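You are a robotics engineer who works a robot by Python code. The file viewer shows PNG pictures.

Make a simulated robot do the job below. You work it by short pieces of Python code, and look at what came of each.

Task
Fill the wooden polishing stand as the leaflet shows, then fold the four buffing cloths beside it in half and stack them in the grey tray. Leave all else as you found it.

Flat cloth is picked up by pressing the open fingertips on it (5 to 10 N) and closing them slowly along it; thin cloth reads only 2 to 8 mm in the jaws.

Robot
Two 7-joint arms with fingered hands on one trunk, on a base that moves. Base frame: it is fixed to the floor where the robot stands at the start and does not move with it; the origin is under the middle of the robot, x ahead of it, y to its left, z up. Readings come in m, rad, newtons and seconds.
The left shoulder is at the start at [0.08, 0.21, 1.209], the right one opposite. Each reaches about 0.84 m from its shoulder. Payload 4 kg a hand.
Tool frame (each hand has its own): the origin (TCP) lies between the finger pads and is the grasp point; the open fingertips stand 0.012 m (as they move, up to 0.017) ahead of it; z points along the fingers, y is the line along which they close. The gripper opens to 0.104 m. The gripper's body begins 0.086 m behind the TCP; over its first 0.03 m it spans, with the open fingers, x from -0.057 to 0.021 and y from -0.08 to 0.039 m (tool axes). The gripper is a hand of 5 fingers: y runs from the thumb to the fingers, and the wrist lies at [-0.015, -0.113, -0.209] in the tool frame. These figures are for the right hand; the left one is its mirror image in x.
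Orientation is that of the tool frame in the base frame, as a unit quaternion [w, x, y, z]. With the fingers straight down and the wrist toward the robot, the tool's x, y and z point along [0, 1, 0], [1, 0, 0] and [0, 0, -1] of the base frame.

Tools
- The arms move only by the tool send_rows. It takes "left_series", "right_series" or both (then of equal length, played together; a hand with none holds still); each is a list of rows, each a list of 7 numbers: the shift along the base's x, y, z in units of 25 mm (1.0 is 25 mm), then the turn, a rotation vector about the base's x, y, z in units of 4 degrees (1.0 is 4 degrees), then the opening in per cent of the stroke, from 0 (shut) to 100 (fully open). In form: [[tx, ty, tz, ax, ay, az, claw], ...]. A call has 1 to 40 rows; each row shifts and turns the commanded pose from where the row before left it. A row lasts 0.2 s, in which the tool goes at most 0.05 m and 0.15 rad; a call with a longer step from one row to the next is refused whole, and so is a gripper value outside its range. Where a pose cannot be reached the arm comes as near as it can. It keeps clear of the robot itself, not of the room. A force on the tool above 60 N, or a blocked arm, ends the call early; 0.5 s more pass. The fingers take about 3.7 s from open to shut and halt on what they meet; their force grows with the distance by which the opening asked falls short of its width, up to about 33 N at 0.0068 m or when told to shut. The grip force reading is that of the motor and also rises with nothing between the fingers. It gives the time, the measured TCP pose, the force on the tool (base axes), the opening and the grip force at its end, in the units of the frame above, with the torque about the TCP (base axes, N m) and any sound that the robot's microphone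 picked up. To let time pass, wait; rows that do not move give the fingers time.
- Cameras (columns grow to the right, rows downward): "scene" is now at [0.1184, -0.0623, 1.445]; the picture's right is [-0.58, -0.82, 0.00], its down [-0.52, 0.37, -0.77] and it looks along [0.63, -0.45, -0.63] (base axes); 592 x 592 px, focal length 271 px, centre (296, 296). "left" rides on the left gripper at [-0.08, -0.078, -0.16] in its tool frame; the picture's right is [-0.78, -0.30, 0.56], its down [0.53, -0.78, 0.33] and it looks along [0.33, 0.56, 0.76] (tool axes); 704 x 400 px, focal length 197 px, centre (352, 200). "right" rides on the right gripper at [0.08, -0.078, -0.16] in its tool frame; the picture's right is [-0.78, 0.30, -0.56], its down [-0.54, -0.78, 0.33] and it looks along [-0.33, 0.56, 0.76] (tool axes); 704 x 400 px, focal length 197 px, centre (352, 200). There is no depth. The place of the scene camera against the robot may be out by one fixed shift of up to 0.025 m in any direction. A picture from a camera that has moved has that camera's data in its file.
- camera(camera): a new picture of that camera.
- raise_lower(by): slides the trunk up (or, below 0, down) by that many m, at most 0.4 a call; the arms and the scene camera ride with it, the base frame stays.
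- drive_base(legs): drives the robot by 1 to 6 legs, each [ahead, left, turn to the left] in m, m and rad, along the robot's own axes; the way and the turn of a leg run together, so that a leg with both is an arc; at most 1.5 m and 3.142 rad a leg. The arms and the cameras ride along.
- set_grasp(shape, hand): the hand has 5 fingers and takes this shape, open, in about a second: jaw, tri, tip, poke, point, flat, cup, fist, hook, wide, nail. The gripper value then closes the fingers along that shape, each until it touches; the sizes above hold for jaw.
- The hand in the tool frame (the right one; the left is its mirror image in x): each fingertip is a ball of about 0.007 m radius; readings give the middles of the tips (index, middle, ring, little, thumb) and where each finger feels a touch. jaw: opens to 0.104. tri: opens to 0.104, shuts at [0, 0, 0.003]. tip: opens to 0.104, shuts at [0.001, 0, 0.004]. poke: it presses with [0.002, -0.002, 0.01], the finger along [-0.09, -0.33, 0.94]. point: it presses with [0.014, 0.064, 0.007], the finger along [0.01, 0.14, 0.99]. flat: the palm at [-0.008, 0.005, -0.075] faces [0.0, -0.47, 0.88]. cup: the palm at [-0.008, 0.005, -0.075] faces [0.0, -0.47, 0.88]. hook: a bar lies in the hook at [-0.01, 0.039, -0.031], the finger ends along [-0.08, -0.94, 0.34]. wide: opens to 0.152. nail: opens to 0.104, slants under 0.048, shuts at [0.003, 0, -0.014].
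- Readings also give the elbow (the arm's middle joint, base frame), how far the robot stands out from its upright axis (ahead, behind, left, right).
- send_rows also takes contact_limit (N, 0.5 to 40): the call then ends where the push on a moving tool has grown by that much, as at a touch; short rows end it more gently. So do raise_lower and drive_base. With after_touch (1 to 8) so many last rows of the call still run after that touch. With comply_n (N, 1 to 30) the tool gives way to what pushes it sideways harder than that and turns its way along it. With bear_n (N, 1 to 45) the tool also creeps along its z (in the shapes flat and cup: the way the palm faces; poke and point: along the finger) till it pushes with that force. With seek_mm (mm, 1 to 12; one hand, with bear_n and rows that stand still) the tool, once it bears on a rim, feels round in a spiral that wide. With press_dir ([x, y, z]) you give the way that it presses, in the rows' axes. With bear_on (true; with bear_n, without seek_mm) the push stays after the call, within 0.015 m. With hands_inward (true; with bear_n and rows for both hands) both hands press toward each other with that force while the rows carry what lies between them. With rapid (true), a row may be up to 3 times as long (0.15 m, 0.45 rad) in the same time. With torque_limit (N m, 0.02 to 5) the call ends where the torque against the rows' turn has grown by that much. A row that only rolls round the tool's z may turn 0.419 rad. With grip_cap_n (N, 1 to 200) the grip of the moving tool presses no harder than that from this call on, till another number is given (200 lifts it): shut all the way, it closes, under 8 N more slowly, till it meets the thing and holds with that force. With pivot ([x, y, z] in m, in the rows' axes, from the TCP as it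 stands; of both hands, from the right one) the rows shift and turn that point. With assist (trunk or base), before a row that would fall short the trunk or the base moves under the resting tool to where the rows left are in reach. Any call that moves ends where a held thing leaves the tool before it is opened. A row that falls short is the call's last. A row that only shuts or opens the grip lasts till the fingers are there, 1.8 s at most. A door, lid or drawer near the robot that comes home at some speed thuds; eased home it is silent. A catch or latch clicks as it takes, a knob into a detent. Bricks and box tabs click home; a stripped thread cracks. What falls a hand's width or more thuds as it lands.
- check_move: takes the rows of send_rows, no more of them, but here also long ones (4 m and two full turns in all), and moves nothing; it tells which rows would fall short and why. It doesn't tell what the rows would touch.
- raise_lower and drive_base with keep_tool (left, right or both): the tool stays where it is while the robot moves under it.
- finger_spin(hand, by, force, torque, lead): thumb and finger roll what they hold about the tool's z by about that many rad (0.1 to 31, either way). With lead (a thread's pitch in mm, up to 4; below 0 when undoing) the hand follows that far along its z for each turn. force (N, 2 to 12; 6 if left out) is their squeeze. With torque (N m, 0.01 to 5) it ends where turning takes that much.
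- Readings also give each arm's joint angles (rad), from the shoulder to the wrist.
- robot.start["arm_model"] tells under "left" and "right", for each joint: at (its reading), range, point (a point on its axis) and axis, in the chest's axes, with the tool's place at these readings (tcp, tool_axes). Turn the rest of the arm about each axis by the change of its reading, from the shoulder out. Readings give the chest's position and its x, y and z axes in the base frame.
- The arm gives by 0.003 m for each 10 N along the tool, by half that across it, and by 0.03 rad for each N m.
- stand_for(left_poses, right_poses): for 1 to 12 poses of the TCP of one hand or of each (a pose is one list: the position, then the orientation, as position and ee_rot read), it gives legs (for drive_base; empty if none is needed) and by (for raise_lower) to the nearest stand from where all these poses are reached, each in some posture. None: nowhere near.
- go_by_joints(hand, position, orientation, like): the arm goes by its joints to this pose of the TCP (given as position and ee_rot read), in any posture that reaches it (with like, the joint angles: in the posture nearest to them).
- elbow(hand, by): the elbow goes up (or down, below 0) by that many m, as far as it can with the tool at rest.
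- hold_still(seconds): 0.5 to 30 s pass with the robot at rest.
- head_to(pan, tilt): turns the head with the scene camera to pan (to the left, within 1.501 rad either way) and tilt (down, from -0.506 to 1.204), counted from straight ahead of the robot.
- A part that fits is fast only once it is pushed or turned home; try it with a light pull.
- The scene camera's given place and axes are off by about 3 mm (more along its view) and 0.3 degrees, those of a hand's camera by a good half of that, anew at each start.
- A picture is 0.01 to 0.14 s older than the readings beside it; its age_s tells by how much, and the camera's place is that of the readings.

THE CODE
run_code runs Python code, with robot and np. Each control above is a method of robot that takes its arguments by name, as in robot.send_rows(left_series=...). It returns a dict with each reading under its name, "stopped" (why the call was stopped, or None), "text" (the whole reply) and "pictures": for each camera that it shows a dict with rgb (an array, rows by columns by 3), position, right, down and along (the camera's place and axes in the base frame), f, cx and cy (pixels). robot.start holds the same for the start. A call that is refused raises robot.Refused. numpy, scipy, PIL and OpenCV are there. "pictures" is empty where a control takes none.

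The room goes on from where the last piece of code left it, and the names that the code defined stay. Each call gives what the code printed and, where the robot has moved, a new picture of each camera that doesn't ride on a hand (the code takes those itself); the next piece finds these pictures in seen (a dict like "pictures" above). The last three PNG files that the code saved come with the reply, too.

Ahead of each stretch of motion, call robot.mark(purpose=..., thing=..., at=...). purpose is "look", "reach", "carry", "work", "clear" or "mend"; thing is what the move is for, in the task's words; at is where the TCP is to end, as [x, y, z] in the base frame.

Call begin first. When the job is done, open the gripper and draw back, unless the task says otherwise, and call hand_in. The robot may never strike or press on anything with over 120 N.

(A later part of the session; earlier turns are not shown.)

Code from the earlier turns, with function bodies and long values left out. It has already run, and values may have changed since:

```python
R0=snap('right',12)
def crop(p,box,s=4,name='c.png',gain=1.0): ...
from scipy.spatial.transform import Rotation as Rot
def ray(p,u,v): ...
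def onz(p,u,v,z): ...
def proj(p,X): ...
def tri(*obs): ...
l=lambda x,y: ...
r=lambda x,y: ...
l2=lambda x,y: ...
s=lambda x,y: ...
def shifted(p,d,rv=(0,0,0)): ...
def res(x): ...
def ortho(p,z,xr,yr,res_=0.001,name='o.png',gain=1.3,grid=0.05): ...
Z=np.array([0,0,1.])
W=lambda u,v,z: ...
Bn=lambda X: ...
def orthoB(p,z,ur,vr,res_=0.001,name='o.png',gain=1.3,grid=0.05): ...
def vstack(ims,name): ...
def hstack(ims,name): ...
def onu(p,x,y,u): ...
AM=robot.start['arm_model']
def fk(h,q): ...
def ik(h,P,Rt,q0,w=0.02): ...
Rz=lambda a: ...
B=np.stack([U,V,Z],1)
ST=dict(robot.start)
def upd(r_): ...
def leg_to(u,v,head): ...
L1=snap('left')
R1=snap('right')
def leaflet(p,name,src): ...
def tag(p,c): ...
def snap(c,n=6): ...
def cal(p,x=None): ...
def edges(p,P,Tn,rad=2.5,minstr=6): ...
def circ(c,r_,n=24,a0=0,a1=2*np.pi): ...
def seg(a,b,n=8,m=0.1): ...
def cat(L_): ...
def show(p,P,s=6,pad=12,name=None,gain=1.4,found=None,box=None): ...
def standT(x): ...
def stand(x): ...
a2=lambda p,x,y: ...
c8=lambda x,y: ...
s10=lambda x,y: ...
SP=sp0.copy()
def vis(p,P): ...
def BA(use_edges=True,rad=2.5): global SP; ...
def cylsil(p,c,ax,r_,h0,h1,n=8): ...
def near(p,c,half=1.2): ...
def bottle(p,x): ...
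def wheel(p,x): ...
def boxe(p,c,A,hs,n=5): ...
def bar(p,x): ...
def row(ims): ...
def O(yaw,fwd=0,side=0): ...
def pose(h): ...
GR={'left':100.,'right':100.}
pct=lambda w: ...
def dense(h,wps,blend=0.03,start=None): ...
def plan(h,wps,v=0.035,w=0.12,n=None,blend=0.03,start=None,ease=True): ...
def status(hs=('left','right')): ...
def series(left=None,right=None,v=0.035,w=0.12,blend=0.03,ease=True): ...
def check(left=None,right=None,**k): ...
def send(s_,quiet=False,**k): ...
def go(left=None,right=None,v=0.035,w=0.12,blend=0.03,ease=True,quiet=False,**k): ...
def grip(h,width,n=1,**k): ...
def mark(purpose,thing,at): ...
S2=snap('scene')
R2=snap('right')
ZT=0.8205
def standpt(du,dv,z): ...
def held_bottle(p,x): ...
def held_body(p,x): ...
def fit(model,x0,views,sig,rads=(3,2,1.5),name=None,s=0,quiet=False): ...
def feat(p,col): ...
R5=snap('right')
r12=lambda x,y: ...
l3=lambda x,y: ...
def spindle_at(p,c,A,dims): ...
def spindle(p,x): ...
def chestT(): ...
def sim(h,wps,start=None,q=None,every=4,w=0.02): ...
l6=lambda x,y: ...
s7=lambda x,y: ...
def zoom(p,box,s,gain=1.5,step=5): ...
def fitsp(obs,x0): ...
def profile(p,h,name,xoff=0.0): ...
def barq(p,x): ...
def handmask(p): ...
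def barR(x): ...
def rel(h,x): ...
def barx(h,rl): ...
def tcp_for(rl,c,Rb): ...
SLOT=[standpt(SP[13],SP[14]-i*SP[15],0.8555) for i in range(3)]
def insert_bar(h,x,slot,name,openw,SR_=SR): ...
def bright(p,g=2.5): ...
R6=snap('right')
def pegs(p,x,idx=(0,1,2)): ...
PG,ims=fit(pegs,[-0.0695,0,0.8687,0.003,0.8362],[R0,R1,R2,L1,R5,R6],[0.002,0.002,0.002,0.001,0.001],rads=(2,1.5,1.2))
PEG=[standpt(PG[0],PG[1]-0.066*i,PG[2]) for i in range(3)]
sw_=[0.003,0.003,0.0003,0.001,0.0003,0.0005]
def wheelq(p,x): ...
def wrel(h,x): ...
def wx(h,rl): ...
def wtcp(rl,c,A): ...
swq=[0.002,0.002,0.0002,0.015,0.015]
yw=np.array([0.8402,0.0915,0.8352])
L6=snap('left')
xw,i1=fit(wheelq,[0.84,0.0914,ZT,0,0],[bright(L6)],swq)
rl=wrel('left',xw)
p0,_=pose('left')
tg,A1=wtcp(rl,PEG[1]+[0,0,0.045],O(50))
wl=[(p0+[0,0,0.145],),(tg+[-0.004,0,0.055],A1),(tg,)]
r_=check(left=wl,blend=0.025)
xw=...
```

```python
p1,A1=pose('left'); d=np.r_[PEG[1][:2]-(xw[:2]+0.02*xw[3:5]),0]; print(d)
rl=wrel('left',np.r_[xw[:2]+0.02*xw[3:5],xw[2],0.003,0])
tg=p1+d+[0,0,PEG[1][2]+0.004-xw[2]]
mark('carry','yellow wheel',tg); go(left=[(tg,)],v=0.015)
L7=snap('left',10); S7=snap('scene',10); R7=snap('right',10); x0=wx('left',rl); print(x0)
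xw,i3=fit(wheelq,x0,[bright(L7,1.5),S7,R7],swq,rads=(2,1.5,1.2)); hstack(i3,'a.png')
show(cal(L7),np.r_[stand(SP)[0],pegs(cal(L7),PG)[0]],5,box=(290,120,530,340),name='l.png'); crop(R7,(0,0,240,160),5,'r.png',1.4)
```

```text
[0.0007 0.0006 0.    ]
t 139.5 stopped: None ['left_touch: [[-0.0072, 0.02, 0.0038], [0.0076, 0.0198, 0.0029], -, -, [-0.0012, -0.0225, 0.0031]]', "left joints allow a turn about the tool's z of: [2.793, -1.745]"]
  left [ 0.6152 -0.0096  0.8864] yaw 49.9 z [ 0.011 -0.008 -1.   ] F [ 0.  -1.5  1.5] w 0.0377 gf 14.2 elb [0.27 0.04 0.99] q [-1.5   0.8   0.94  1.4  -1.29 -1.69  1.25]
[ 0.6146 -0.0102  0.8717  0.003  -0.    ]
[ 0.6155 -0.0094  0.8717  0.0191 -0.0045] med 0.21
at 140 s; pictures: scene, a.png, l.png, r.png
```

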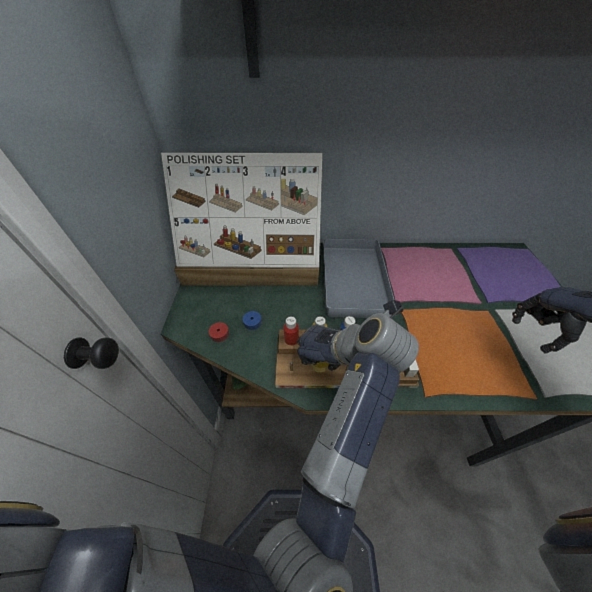

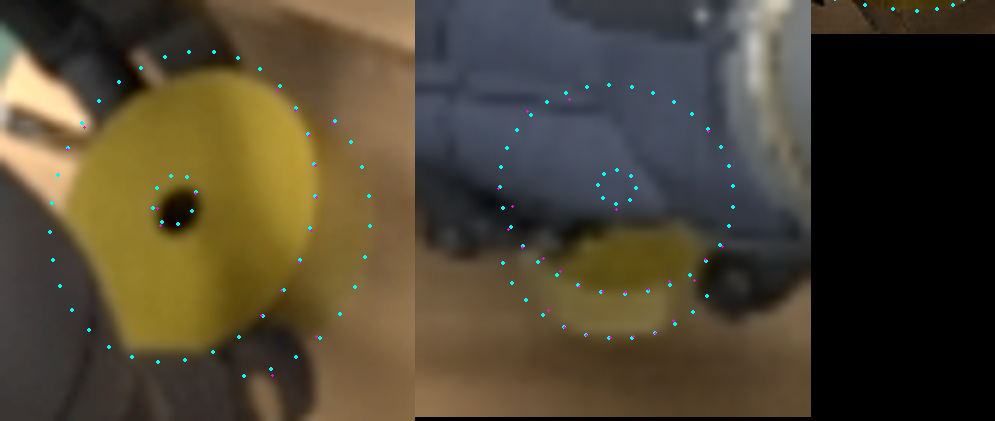

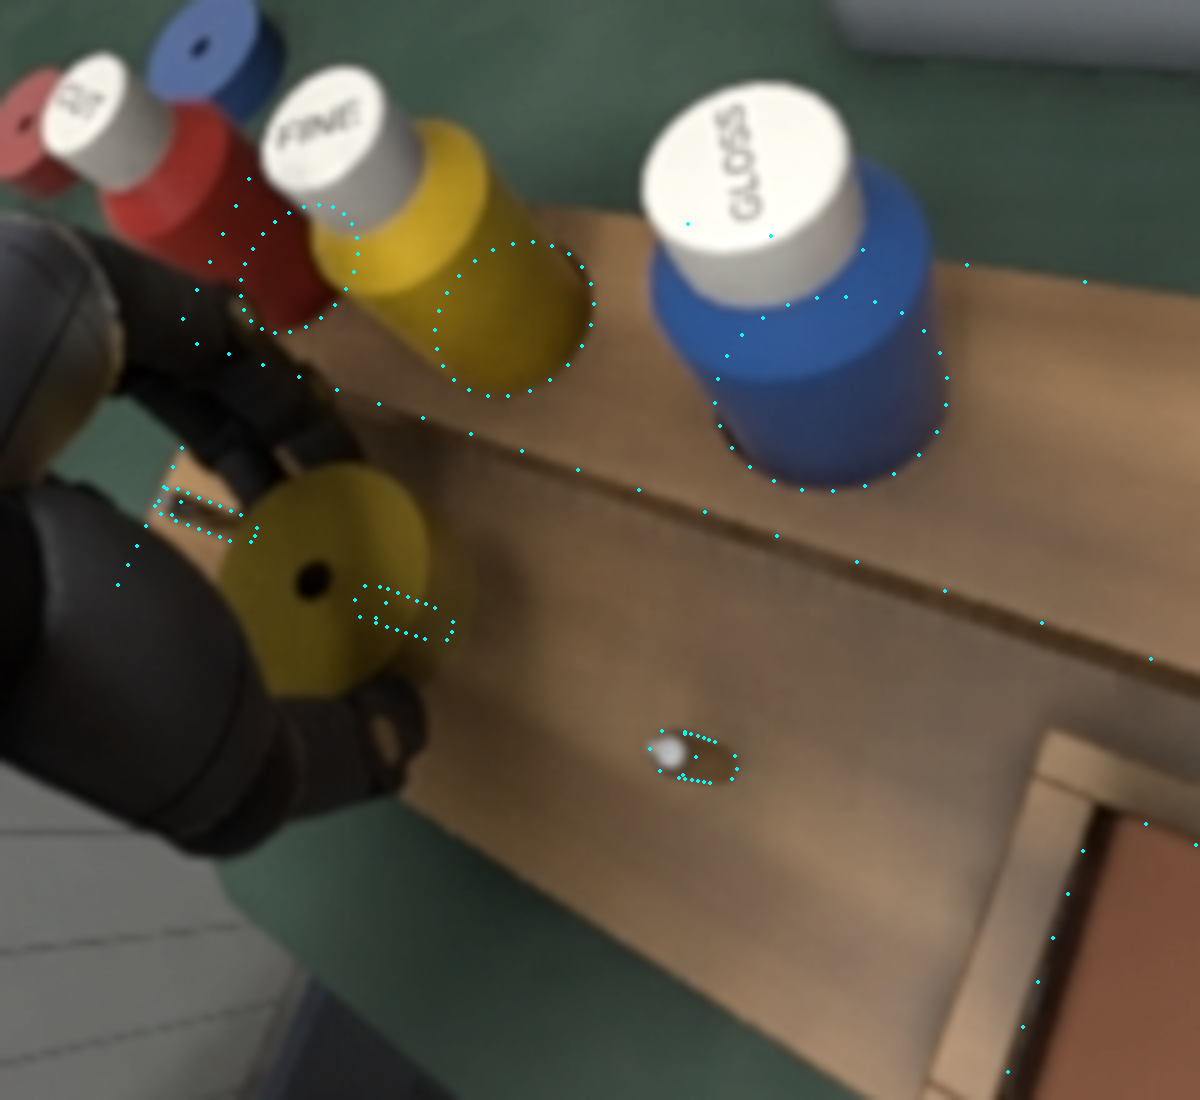

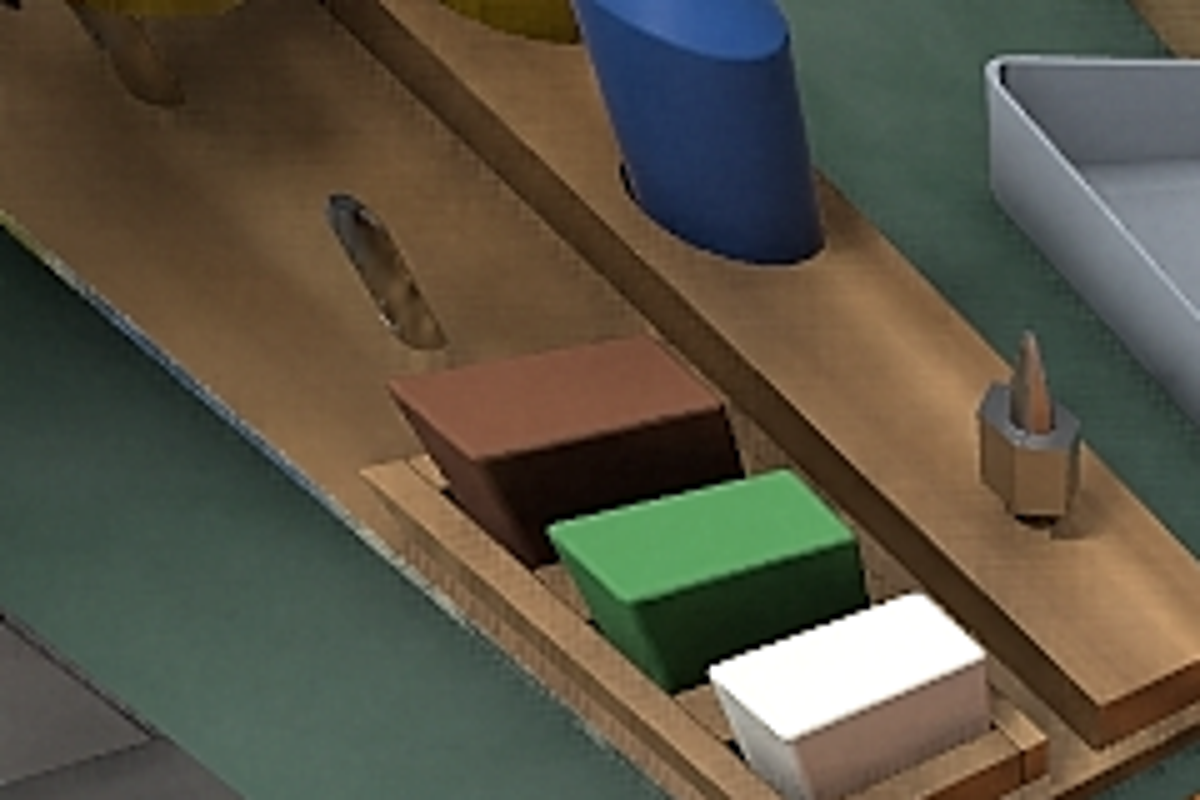

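```python
def thread(h,rl,name,d=(0,0,0)):
    p1,_=pose(h); x0=wx(h,rl); dz=0.8362-x0[2]; d=np.array(d,float)
    mark('carry',name,p1+[0,0,dz]+d)
    go(**{h:[(p1+d+[0,0,-0.001],),(p1+d+[0,0,dz-0.001],)]},v=0.0042,blend=0.0005,ease=False,contact_limit=6)
    left_=wx(h,rl)[2]-0.8362; print('above floor',left_)
    if left_<0.004: mark('clear',name,pose(h)[0]); grip(h,0.056); return True
    return False
thread('left',rl,'yellow wheel')
L7=snap('left'); crop(L7,(290,150,480,320),5,'l.png',1.6)
```

```text
t 141.7 stopped: None ['left_touch: [[-0.007, 0.0204, 0.0044], [0.0076, 0.0201, 0.0033], -, -, [-0.0008, -0.0224, 0.0031]]', "left joints allow a turn about the tool's z of: [4.887, -1.745]"]
  left [ 0.6154 -0.0091  0.8507] yaw 49.9 z [ 0.011 -0.008 -1.   ] F [-1.6  1.4  3.5] w 0.0376 gf 14.1 elb [0.27 0.05 0.98] q [-1.51  0.75  0.99  1.35 -1.26 -1.62  1.32]
above floor -0.00018038331450176415
t 143.2 stopped: None ['left_mean force: [-1.7, 0.03, 2.15]', 'left_touch: [[-0.0139, 0.0456, -0.0106], -, -, -, -]', 'right_mean force: [-0.17, 0.27, -0.99]', "left joints allow a turn about the tool's z of: [4.887, -1.745]"]
  left [ 0.615  -0.0102  0.8498] yaw 49.9 z [ 0.01 -0.01 -1.  ] F [-3.6 -2.   1. ] w 0.0547 gf 0.1 elb [0.27 0.05 0.98] q [-1.51  0.75  0.99  1.35 -1.25 -1.62  1.32]
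at 143 s; pictures: scene, l.png
```

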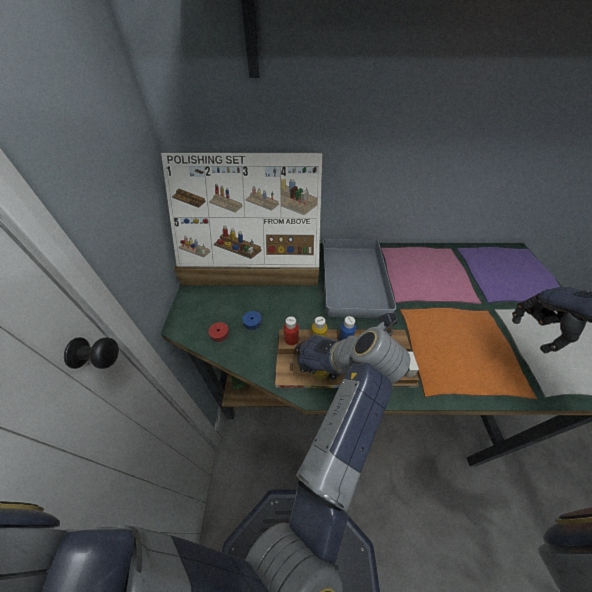

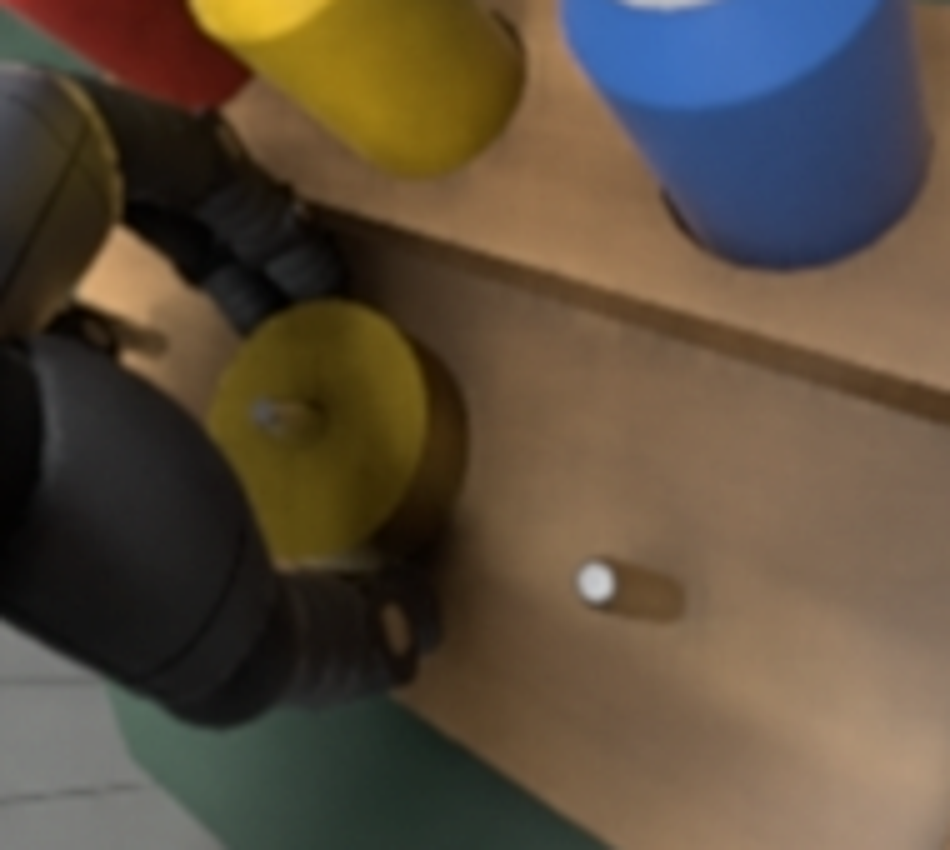

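```python
p0,_=pose('left'); bw=np.array([0.7639,0.1661,0.8352]); mark('reach','blue wheel',bw+[0,0,0.03])
go(left=[(p0+[-0.002,0,0.03],),(p0+[-0.002,0.005,0.13],),(bw+[-0.005,-0.005,0.135],O(20),0.066),(bw+[0,0,0.03],)],v=0.034,blend=0.035)
L6=snap('left'); xw,i1=fit(wheel,[0.7639,0.1661,ZT,0.025,0.8405,0.004],[bright(L6,1.8)],sw_)
bw=np.r_[xw[:2],0.8352]+[0.0003,0,0]; mark('reach','blue wheel',bw)
go(left=[(bw,O(20),0.062)],v=0.015,quiet=True); grip('left',0,n=2,grip_cap_n=12)
def holeq(p,x): return circ(W(x[0],x[1],x[2]),x[3],12)
L6=snap('left'); xh,i2=fit(holeq,[*xw[:2],0.8405,0.0041],[bright(L6)],[0.002,0.002,0.00005,0.0005],rads=(2,1.5)); hstack(i1+i2,'a.png')
```

```text
t 146.7 stopped: None ["left joints allow a turn about the tool's z of: [2.793, -1.92]"]
  left [0.7649 0.1666 0.8648] yaw 20.2 z [ 0.003 -0.004 -1.   ] F [-0.3 -1.9  1. ] w 0.0644 gf 0.0 elb [0.37 0.08 0.98] q [-0.97  0.74  1.09  1.5  -0.78 -1.19  0.18]
[0.7642 0.1662 0.8206 0.0251 0.8404 0.0039] med 0.09
t 149.9 stopped: None ['left_mean force: [-1.06, -0.49, 1.67]', 'left_touch: [[-0.008, 0.0196, 0.0044], [0.0081, 0.0218, 0.0038], -, -, [0.0002, -0.023, 0.0031]]', 'right_mean force: [-0.19, 1.42, -0.34]', "left joints allow a turn about the tool's z of: [2.618, -1.92]"]
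  left [0.7648 0.1658 0.8355] yaw 20.2 z [ 0.003 -0.004 -1.   ] F [-0.7 -0.8  1.6] w 0.0382 gf 12.1 elb [0.36 0.09 0.97] q [-0.98  0.69  1.11  1.45 -0.75 -1.12  0.22]
[0.7638 0.1664 0.8405 0.0039] med 0.09
at 150 s; pictures: scene, a.png
```

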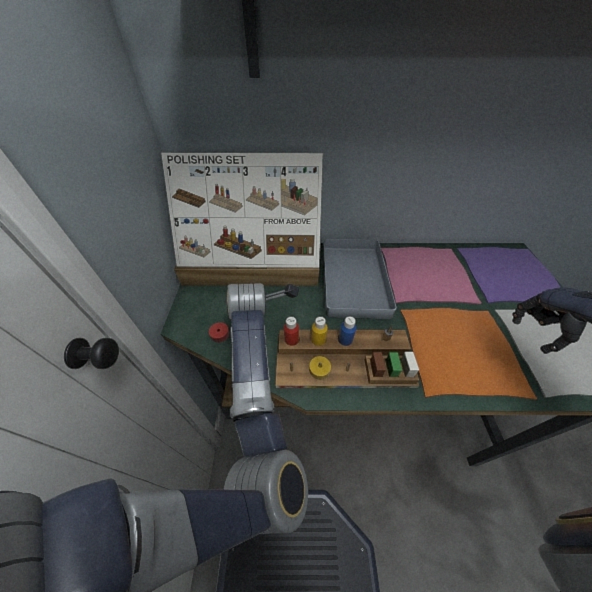

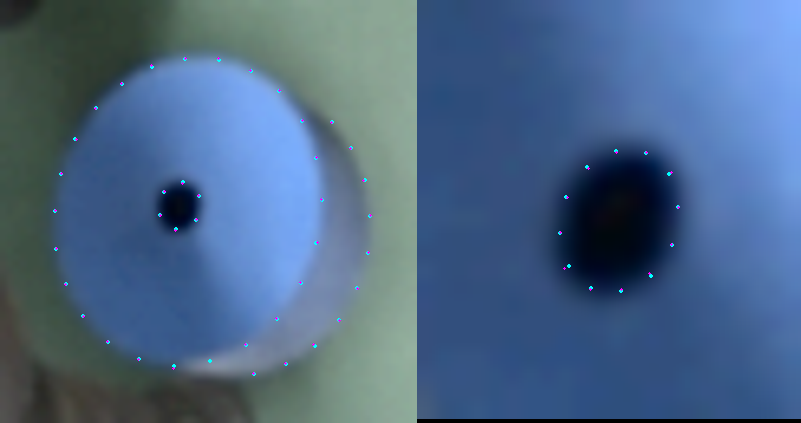

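```python
def wheel_to(i,xh,name,yaw):
    rl=wrel('left',np.r_[xh[:2],ZT,0,0]); p0,_=pose('left'); tg,A1=wtcp(rl,PEG[i]+[0,0,0.004],O(yaw))
    wl=[(p0+[0,0,0.145],),(tg+[-0.006,0,0.097],A1),(tg+[0,0,0.03],),(tg,)]
    r_=check(left=wl,blend=0.03); assert 'every row' in r_['text']
    mark('carry',name,tg); go(left=wl,v=0.033,blend=0.03)
    L7=snap('left',10); x0=wx('left',rl); print(x0)
    xh,i3=fit(holeq,[*(x0[:2]+0.02*x0[3:5]),x0[2]+0.02,0.004],[bright(L7)],[0.002,0.002,0.00005,0.0005],rads=(2,1.5))
    print('to go',PEG[i][:2]-(xh[:2]-0.02*x0[3:5]))
    show(cal(L7),np.r_[stand(SP)[0],pegs(cal(L7),PG)[0],holeq(None,xh)[0]],5,box=(290,120,530,340),name='l.png')
    return rl,PEG[i][:2]-(xh[:2]-0.02*x0[3:5])
rl,dd=wheel_to(2,xh,'blue wheel',54)
R7=snap('right',10); xw,i3=fit(wheelq,wx('left',rl),[R7],swq,rads=(2,1.5,1.2)); show(cal(R7),pegs(cal(R7),PG,(2,))[0],8,box=(0,0,140,100),name='r.png');
```

```text
16 rows: every row is in reach
left fingertips at the last pose, as now bent (base frame): [[0.589, -0.247, 0.883], [0.58, -0.234, 0.883], [0.544, -0.24, 0.95], [0.538, -0.231, 0.955], [0.542, -0.272, 0.884]]
t 153.9 stopped: None ['left_touch: [[-0.0075, 0.0199, 0.0042], [0.007, 0.0213, 0.0029], -, -, [-0.0005, -0.0217, 0.0027]]', "left joints allow a turn about the tool's z of: [4.712, -1.396]"]
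  left [ 0.6146 -0.076   0.8866] yaw 53.6 z [-0.004  0.003 -1.   ] F [-1.3 -1.   1.5] w 0.0388 gf 12.1 elb [0.29 0.01 1.03] q [-1.45  0.98  0.95  1.07 -1.41 -1.7   1.48]
[ 0.6133 -0.076   0.8716  0.0078 -0.0041]
[ 0.6136 -0.0757  0.8916  0.0039] med 0.08
to go [ 0.0008 -0.0005]
[ 0.6145 -0.0749  0.8716  0.0141  0.003 ] med 0.21
at 154 s; pictures: scene, l.png, r.png
```

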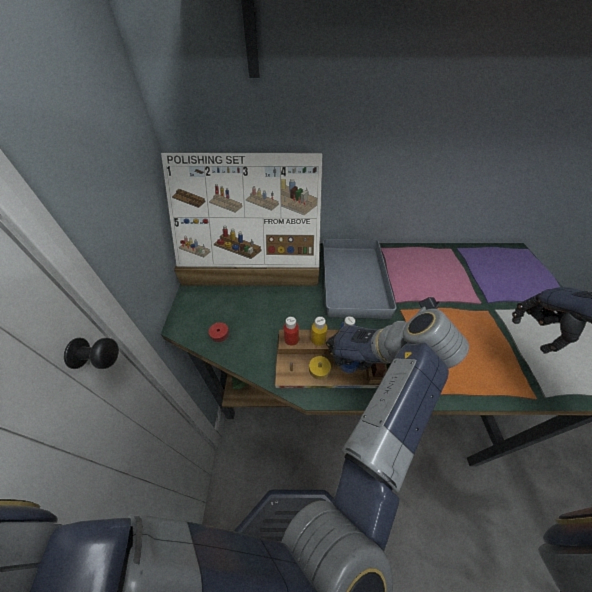

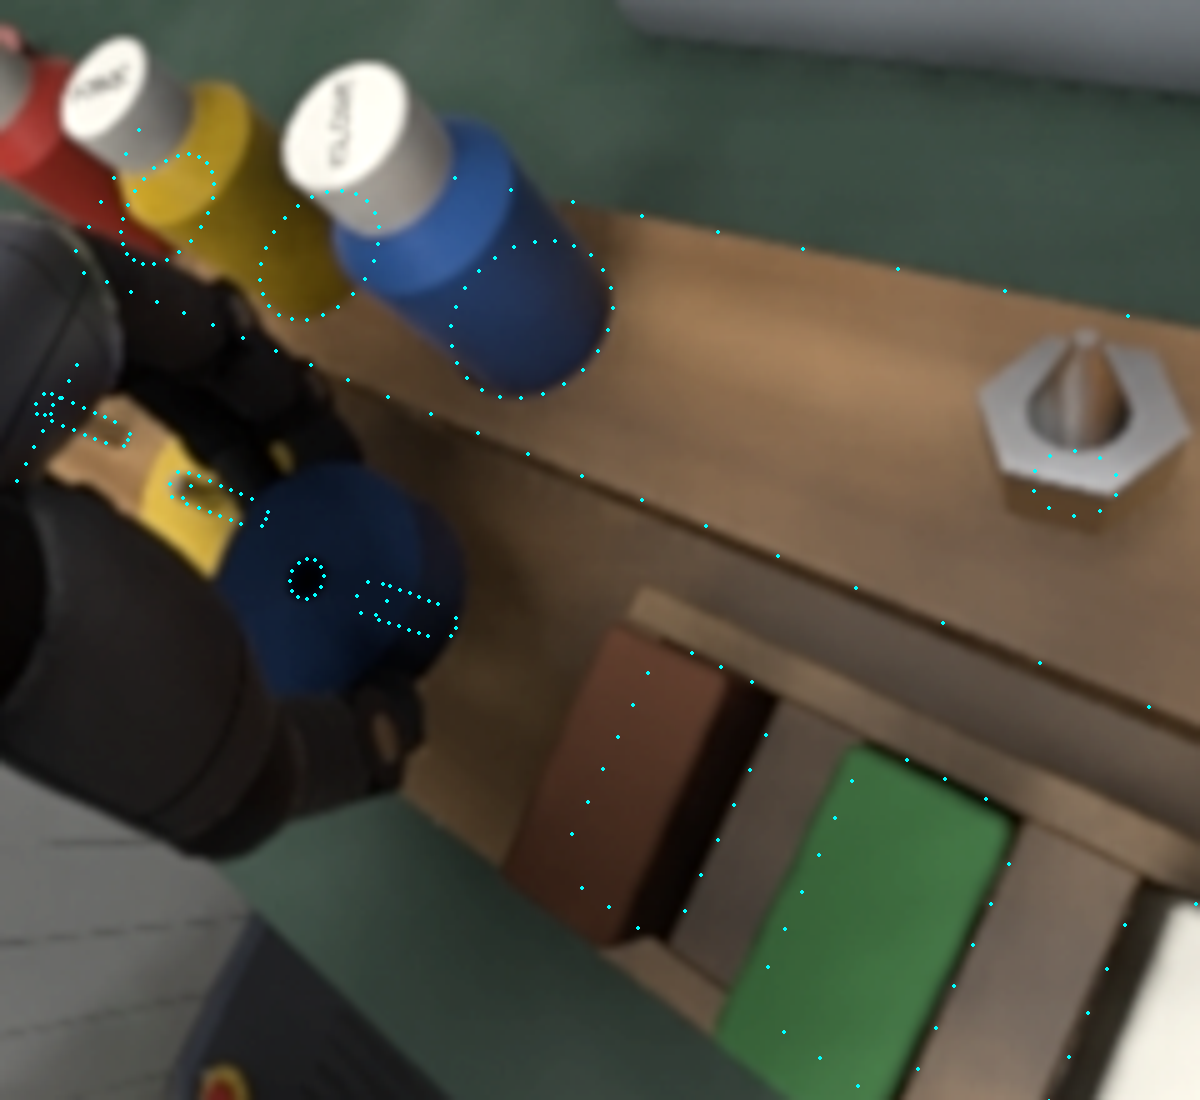

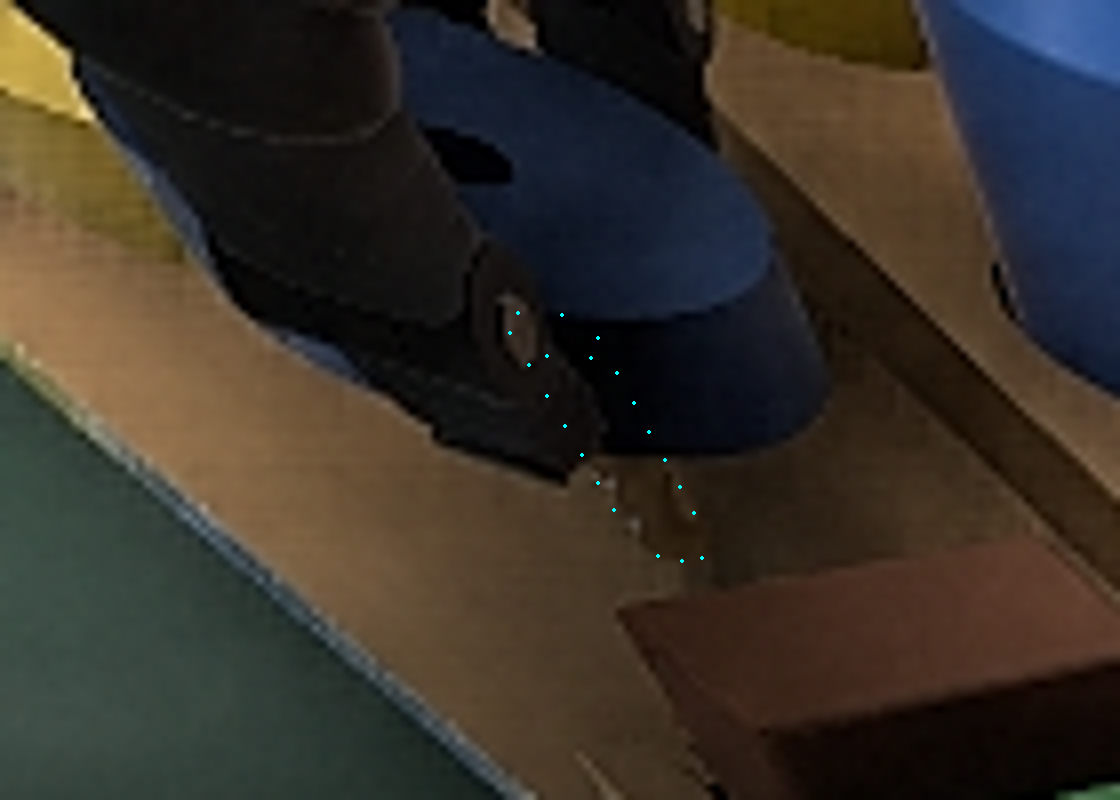

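```python
def thread(h,rl,name,d=(0,0,0),op=0.052):
    p1,_=pose(h); x0=wx(h,rl); dz=0.8362-x0[2]; d=np.array(d,float)
    mark('carry',name,p1+[0,0,dz]+d)
    go(**{h:[(p1+d+[0,0,-0.001],),(p1+d+[0,0,dz-0.0005],)]},v=0.0042,blend=0.0005,ease=False,contact_limit=6)
    left_=wx(h,rl)[2]-0.8362; print('above floor',left_)
    if left_<0.004: mark('clear',name,pose(h)[0]); grip(h,op); return True
    return False
thread('left',rl,'blue wheel',(0.0004,-0.0007,0))
L7=snap('left'); crop(L7,(290,150,480,320),5,'l.png',1.8)
```

```text
t 156.0 stopped: None ['left_touch: [[-0.0085, 0.0199, 0.0029], [0.0064, 0.0204, 0.0037], -, -, [0.0012, -0.0214, 0.0033]]', "left joints allow a turn about the tool's z of: [4.363, -1.222]"]
  left [ 0.6152 -0.0764  0.8514] yaw 53.6 z [-0.002  0.    -1.   ] F [-0.9  1.   1.8] w 0.0388 gf 12.3 elb [0.29 0.01 1.03] q [-1.44  0.95  0.98  1.01 -1.39 -1.64  1.54]
above floor 0.00020732480900886863
t 157.5 stopped: None ['left_mean force: [-1.33, 0.87, 1.89]', 'right_mean force: [0.74, 1.02, 0.81]', "left joints allow a turn about the tool's z of: [4.363, -1.222]"]
  left [ 0.6151 -0.0762  0.8508] yaw 53.6 z [-0.002  0.    -1.   ] F [-1.6  0.3  1.9] w 0.0519 gf 0.0 elb [0.29 0.01 1.02] q [-1.44  0.95  0.98  1.01 -1.39 -1.64  1.54]
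at 158 s; pictures: scene, l.png
```

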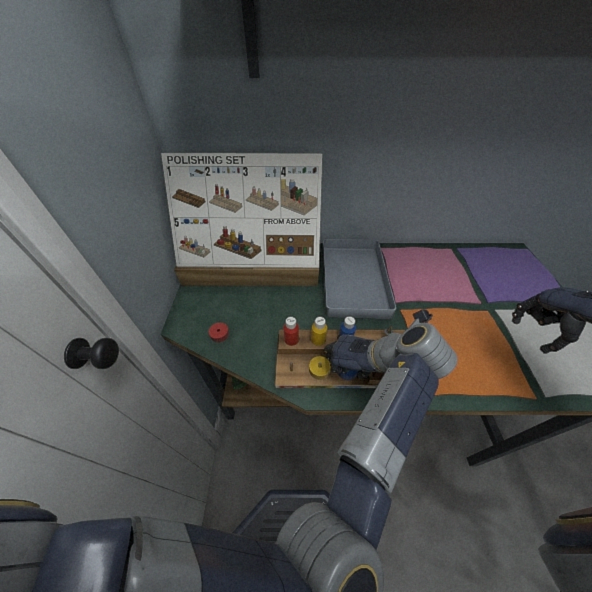

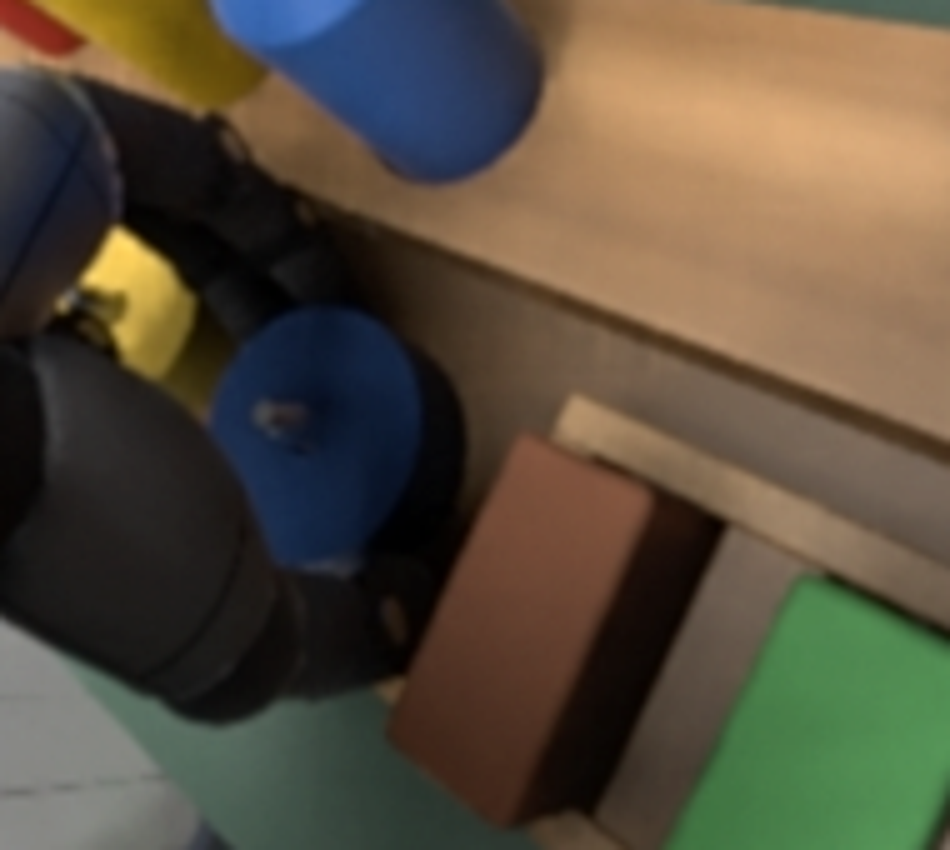

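```python
p0,_=pose('left'); rw_=np.array([0.7252,0.2508,0.8352]); mark('reach','red wheel',rw_+[0,0,0.03])
go(left=[(p0+[0,0,0.04],),(p0+[-0.003,0.004,0.125],),((0.67,0.19,0.965),O(35),0.066),(rw_+[0,0,0.08],O(30)),(rw_+[0,0,0.03],)],v=0.035,blend=0.035)
L6=snap('left'); xw,i1=fit(wheel,[0.7252,0.2508,ZT,0.025,0.8405,0.004],[bright(L6,1.8)],sw_)
rw_=np.r_[xw[:2],0.8352]+[0.0003,0,0]; mark('reach','red wheel',rw_)
go(left=[(rw_,O(30),0.062)],v=0.015,quiet=True); grip('left',0,n=2,grip_cap_n=12)
L6=snap('left'); xh,i2=fit(holeq,[*xw[:2],0.8405,0.0041],[bright(L6)],[0.002,0.002,0.00005,0.0005],rads=(2,1.5)); hstack(i1+i2,'a.png')
rl=wrel('left',np.r_[xh[:2],ZT,0,0]); p0,_=pose('left'); tg,A1=wtcp(rl,PEG[0]+[0,0,0.004],O(56))
wl=[(p0+[0,0,0.07],),((0.625,0.15,0.925),A1),(tg+[-0.002,0,0.035],),(tg,)]
r_=check(left=wl,blend=0.03); assert 'every row' in r_['text'] and ST['left_gripper_width']>0.03
mark('carry','red wheel',tg); go(left=wl,v=0.03,blend=0.03)
L7=snap('left',10); x0=wx('left',rl); print(x0)
xh,i3=fit(holeq,[*(x0[:2]+0.02*x0[3:5]),x0[2]+0.02,0.004],[bright(L7)],[0.002,0.002,0.00005,0.0005],rads=(2,1.5))
dd=PEG[0][:2]-(xh[:2]-0.02*x0[3:5]); print('to go',dd)
show(cal(L7),np.r_[stand(SP)[0],pegs(cal(L7),PG)[0],holeq(None,xh)[0]],5,box=(290,120,530,340),name='l.png');
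```

```text
t 161.4 stopped: None ["left joints allow a turn about the tool's z of: [2.094, -2.618]"]
  left [0.7256 0.2502 0.8651] yaw 30.1 z [ 0.004 -0.001 -1.   ] F [-0.1 -0.3  0.4] w 0.0656 gf 0.0 elb [0.36 0.09 0.97] q [-0.99  0.68  1.23  1.69 -0.75 -1.23  0.14]
[0.7253 0.2512 0.8206 0.0253 0.8404 0.004 ] med 0.09
t 164.5 stopped: None ['left_mean force: [-0.88, -0.19, -0.06]', 'left_touch: [[-0.0069, 0.0211, 0.0037], [0.0059, 0.021, 0.0031], -, -, [-0.0011, -0.0226, 0.0031]]', 'right_mean force: [-1.6, 0.55, -0.58]', "left joints allow a turn about the tool's z of: [3.665, -2.618]"]
  left [0.7252 0.2512 0.8356] yaw 30.1 z [-0.004 -0.    -1.   ] F [-1.  -0.6 -0.1] w 0.0398 gf 12.4 elb [0.35 0.1  0.96] q [-1.01  0.63  1.28  1.63 -0.73 -1.16  0.17]
[0.7246 0.2504 0.8405 0.0039] med 0.11
11 rows: every row is in reach
left fingertips at the last pose, as now bent (base frame): [[0.63, -0.12, 0.883], [0.619, -0.106, 0.884], [0.583, -0.114, 0.95], [0.575, -0.106, 0.955], [0.582, -0.146, 0.884]]
t 167.6 stopped: None ['left_touch: [[-0.0056, 0.0211, 0.004], [0.0067, 0.0205, 0.0035], -, -, [-0.0003, -0.023, 0.0029]]', "left joints allow a turn about the tool's z of: [2.618, -2.094]"]
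  left [0.6152 0.0564 0.8874] yaw 55.9 z [-0.002 -0.002 -1.   ] F [ 0.4 -0.1  0.5] w 0.0389 gf 12.5 elb [0.26 0.04 1.  ] q [-1.55  0.81  1.14  1.56 -1.37 -1.63  1.15]
[ 0.615   0.0554  0.8723 -0.0016 -0.0006]
[0.6145 0.0552 0.8923 0.0038] med 0.09
to go [0.     0.0006]
at 168 s; pictures: scene, a.png, l.png
```

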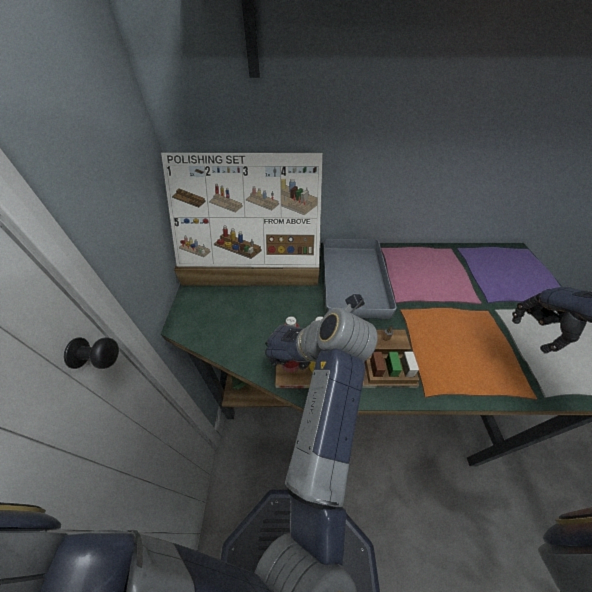

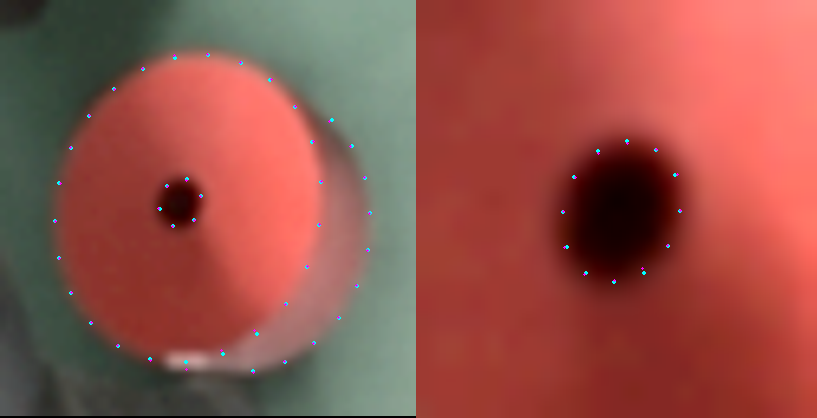

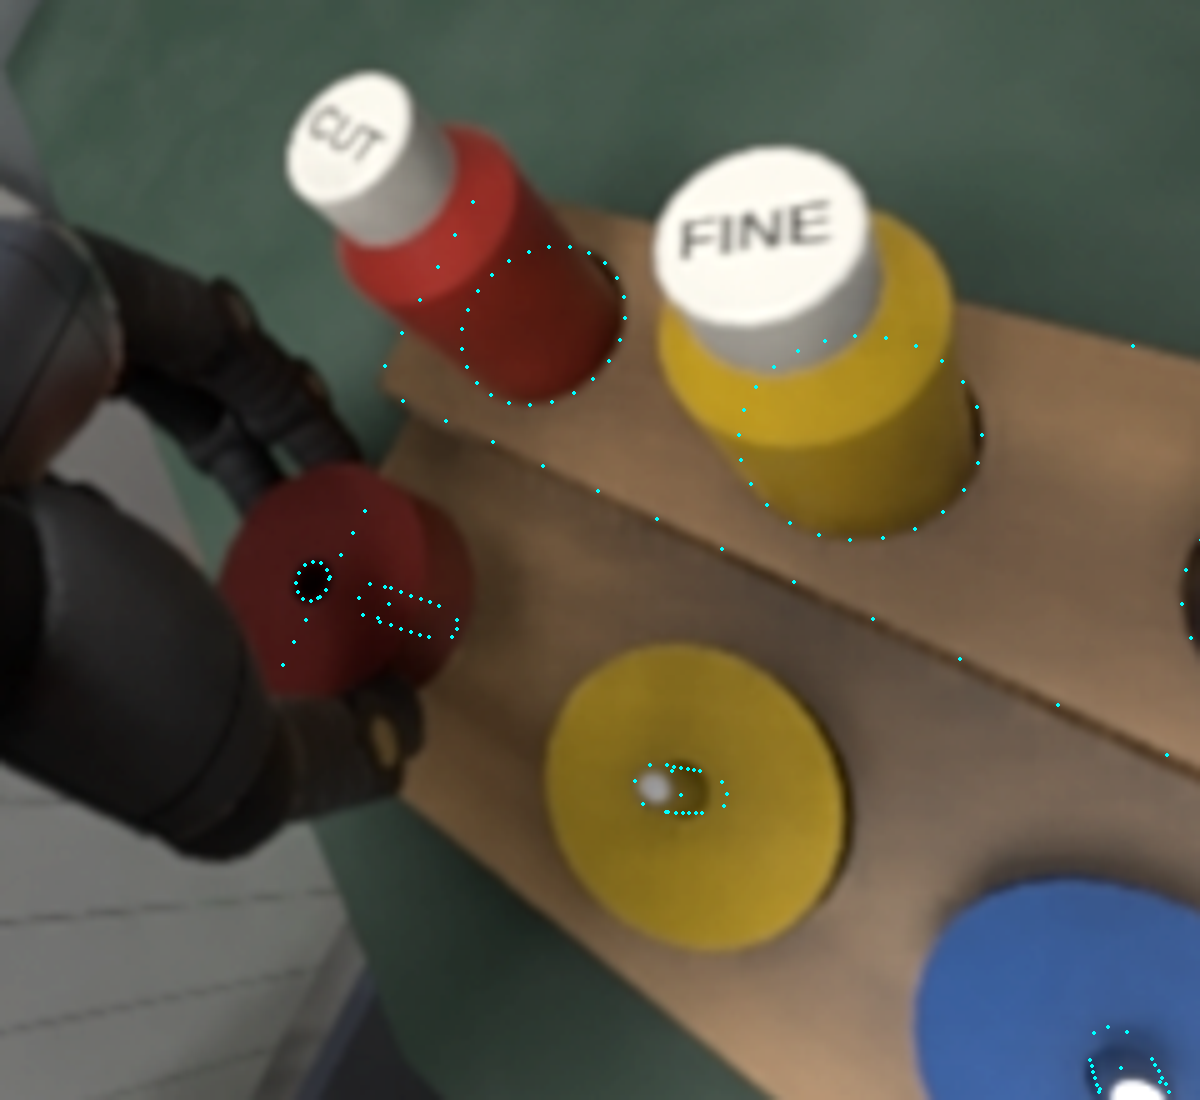

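```python
thread('left',rl,'red wheel',(0.0,0.0006,0))
L7=snap('left'); crop(L7,(290,150,520,340),4,'l.png',1.6)
S8=snap('scene',10); orthoB(cal(S2),0.822,(0.5,1.15),(-0.8,0.0),0.0007,'a.png',grid=0.05)
R8=snap('right',10)
for nm,o in (('trayNL',[(S8,326.5,304.5),a2(R5,425,60),a2(L1,928,395)]),('trayNR',[(S8,396,306),a2(R5,580,243),a2(L1,1190,250)]),('trayFR',[(S8,378.5,240.5),a2(R5,736,170),a2(L1,932,89)]),('trayFL',[(S8,325,240),a2(R5,645,50),a2(L1,787,207)])):
    X,e=tri(*[(cal(p),u,v) for p,u,v in o[1:]]); print(nm,Bn(X),e,proj(cal(S8),X))
print('floor',*tri((cal(L1),935/2,120/2),(cal(R5),720/2,178/2)))
```

```text
t 169.9 stopped: None ['left_touch: [[-0.0077, 0.021, 0.0045], [0.0073, 0.021, 0.003], -, -, [-0.0001, -0.0225, 0.0031]]', "left joints allow a turn about the tool's z of: [2.793, -1.92]"]
  left [0.6147 0.0577 0.8509] yaw 55.9 z [-0.002 -0.002 -1.   ] F [-0.9 -2.1  2. ] w 0.0388 gf 11.6 elb [0.26 0.05 0.98] q [-1.56  0.74  1.18  1.51 -1.31 -1.58  1.22]
above floor -0.0004008276922999876
t 171.4 stopped: None ['left_mean force: [-1.13, -1.01, 1.62]', 'right_mean force: [-2.24, 0.59, -1.57]', "left joints allow a turn about the tool's z of: [2.793, -1.92]"]
  left [0.6148 0.0571 0.8506] yaw 55.9 z [-0.005 -0.003 -1.   ] F [-0.8 -1.1  1.2] w 0.0519 gf 0.1 elb [0.26 0.05 0.98] q [-1.56  0.74  1.18  1.51 -1.31 -1.58  1.23]
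trayNL [ 0.7812 -0.0436  0.8676] [[-1.7, 0.1], [-0.2, -1.5]] [[328.8854 307.2813]]
trayNR [ 0.7778 -0.2241  0.8634] [[0.9, -0.3], [0.1, 1.3]] [[395.5659 309.213 ]]
trayFR [ 1.0768 -0.2357  0.8626] [[-0.1, 0.0], [-0.0, -0.2]] [[377.9455 241.3958]]
trayFL [ 1.0802 -0.0517  0.8646] [[-0.9, 0.4], [-0.2, -1.0]] [[324.3798 240.3961]]
floor [ 0.946  -0.5323  0.8425] [[-0.0, -1.7], [-1.1, 0.5]]
at 171 s; pictures: scene, l.png, a.png
```

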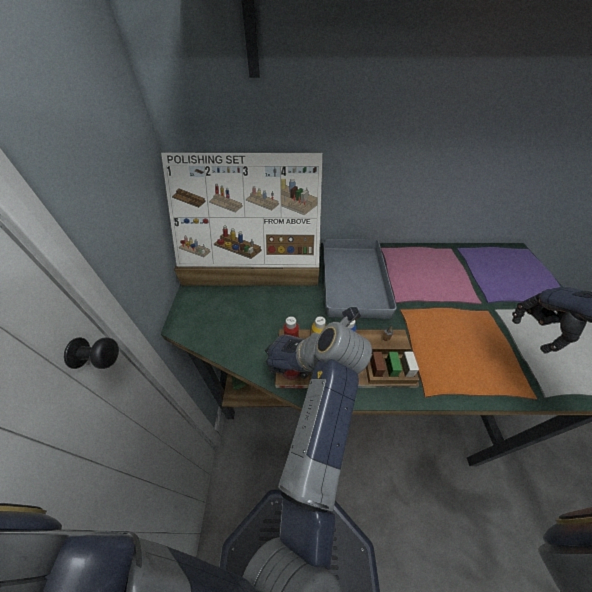

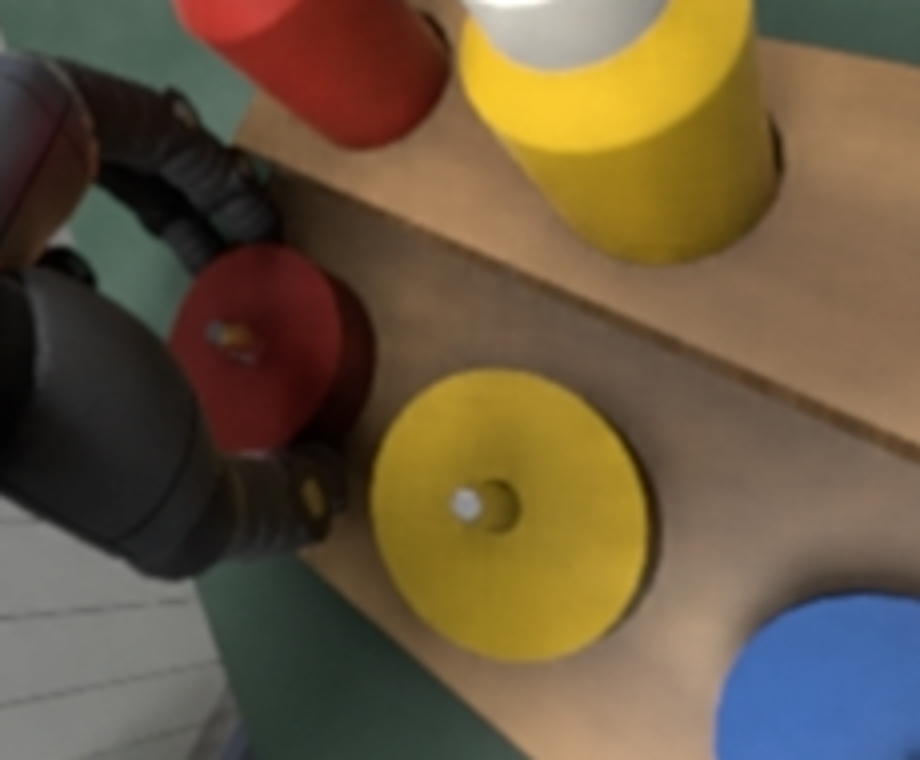

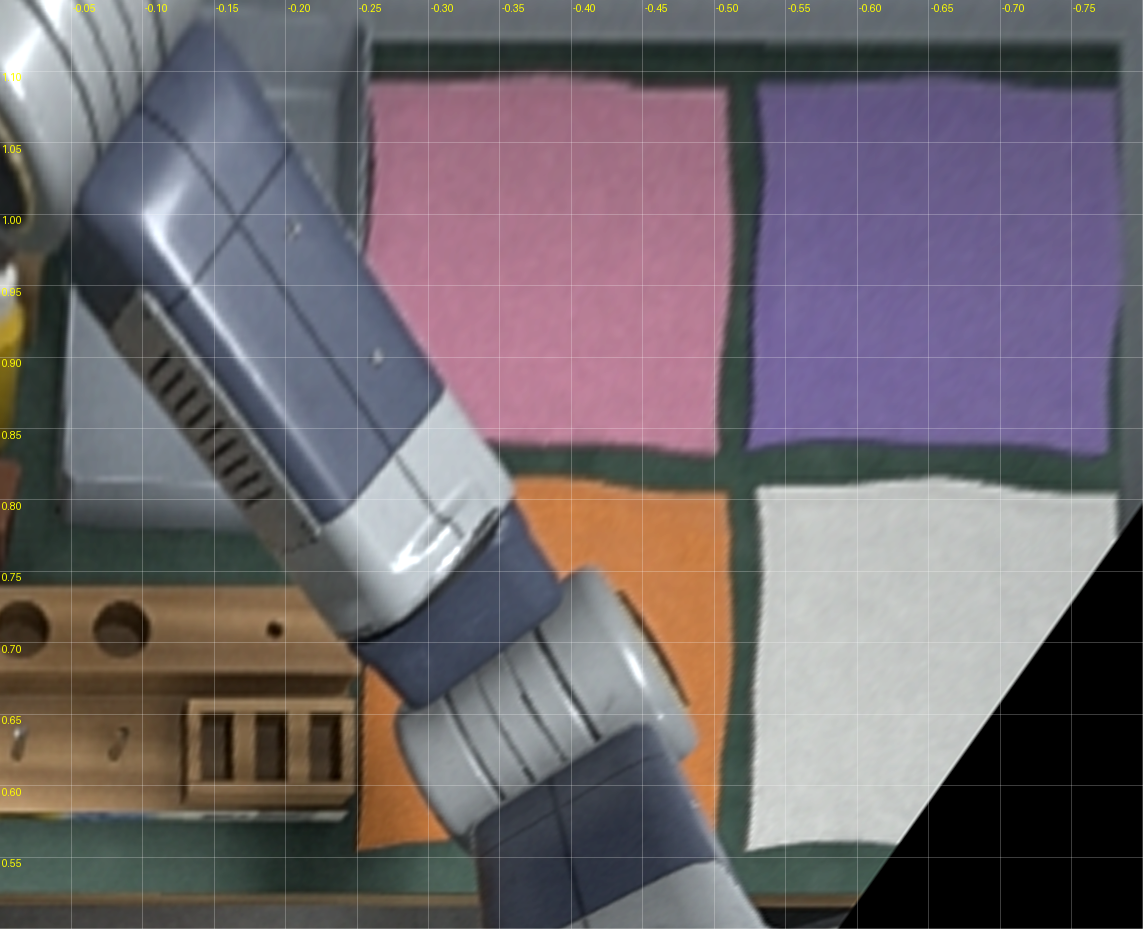

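```python
L8=snap('left'); crop(L8,(0,0,704,400),2,'l.png',1.6); crop(R8,(0,0,704,400),2,'r.png',1.6)
q=np.array(AM['right']['at']); 
for q4 in (0.035,0.3,0.5,0.8,1.2,2.4):
    q[3]=q4; pts=fk('right',q)[2]; print(q4,np.linalg.norm(pts[5]-pts[1]))
for px in ((296,591),(296,492),(262,492),(330,492),(222,550),(375,550)):
    print(px,[ (Bn(onz(cal(S8),*px,z))-[0.197,0.042,0]).round(3) for z in (0.2,0.35,0.8)])
```

```text
0.035 0.5991977856587198
0.3 0.5872789947857084
0.5 0.5714484514006319
0.8 0.5370619876611159
1.2 0.47262432616338085
2.4 0.18015831191546622
(296, 591) [array([-0.008,  0.005,  0.2  ]), array([0.008, 0.004, 0.35 ]), array([0.055, 0.002, 0.8  ])]
(296, 492) [array([0.243, 0.005, 0.2  ]), array([0.228, 0.004, 0.35 ]), array([0.184, 0.003, 0.8  ])]
(262, 492) [array([0.243, 0.131, 0.2  ]), array([0.228, 0.116, 0.35 ]), array([0.183, 0.068, 0.8  ])]
(330, 492) [array([ 0.243, -0.121,  0.2  ]), array([ 0.228, -0.107,  0.35 ]), array([ 0.184, -0.062,  0.8  ])]
(222, 550) [array([0.085, 0.252, 0.2  ]), array([0.089, 0.221, 0.35 ]), array([0.102, 0.13 , 0.8  ])]
(375, 550) [array([ 0.086, -0.258,  0.2  ]), array([ 0.09 , -0.227,  0.35 ]), array([ 0.103, -0.133,  0.8  ])]
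at 171 s; pictures: l.png, r.png
```

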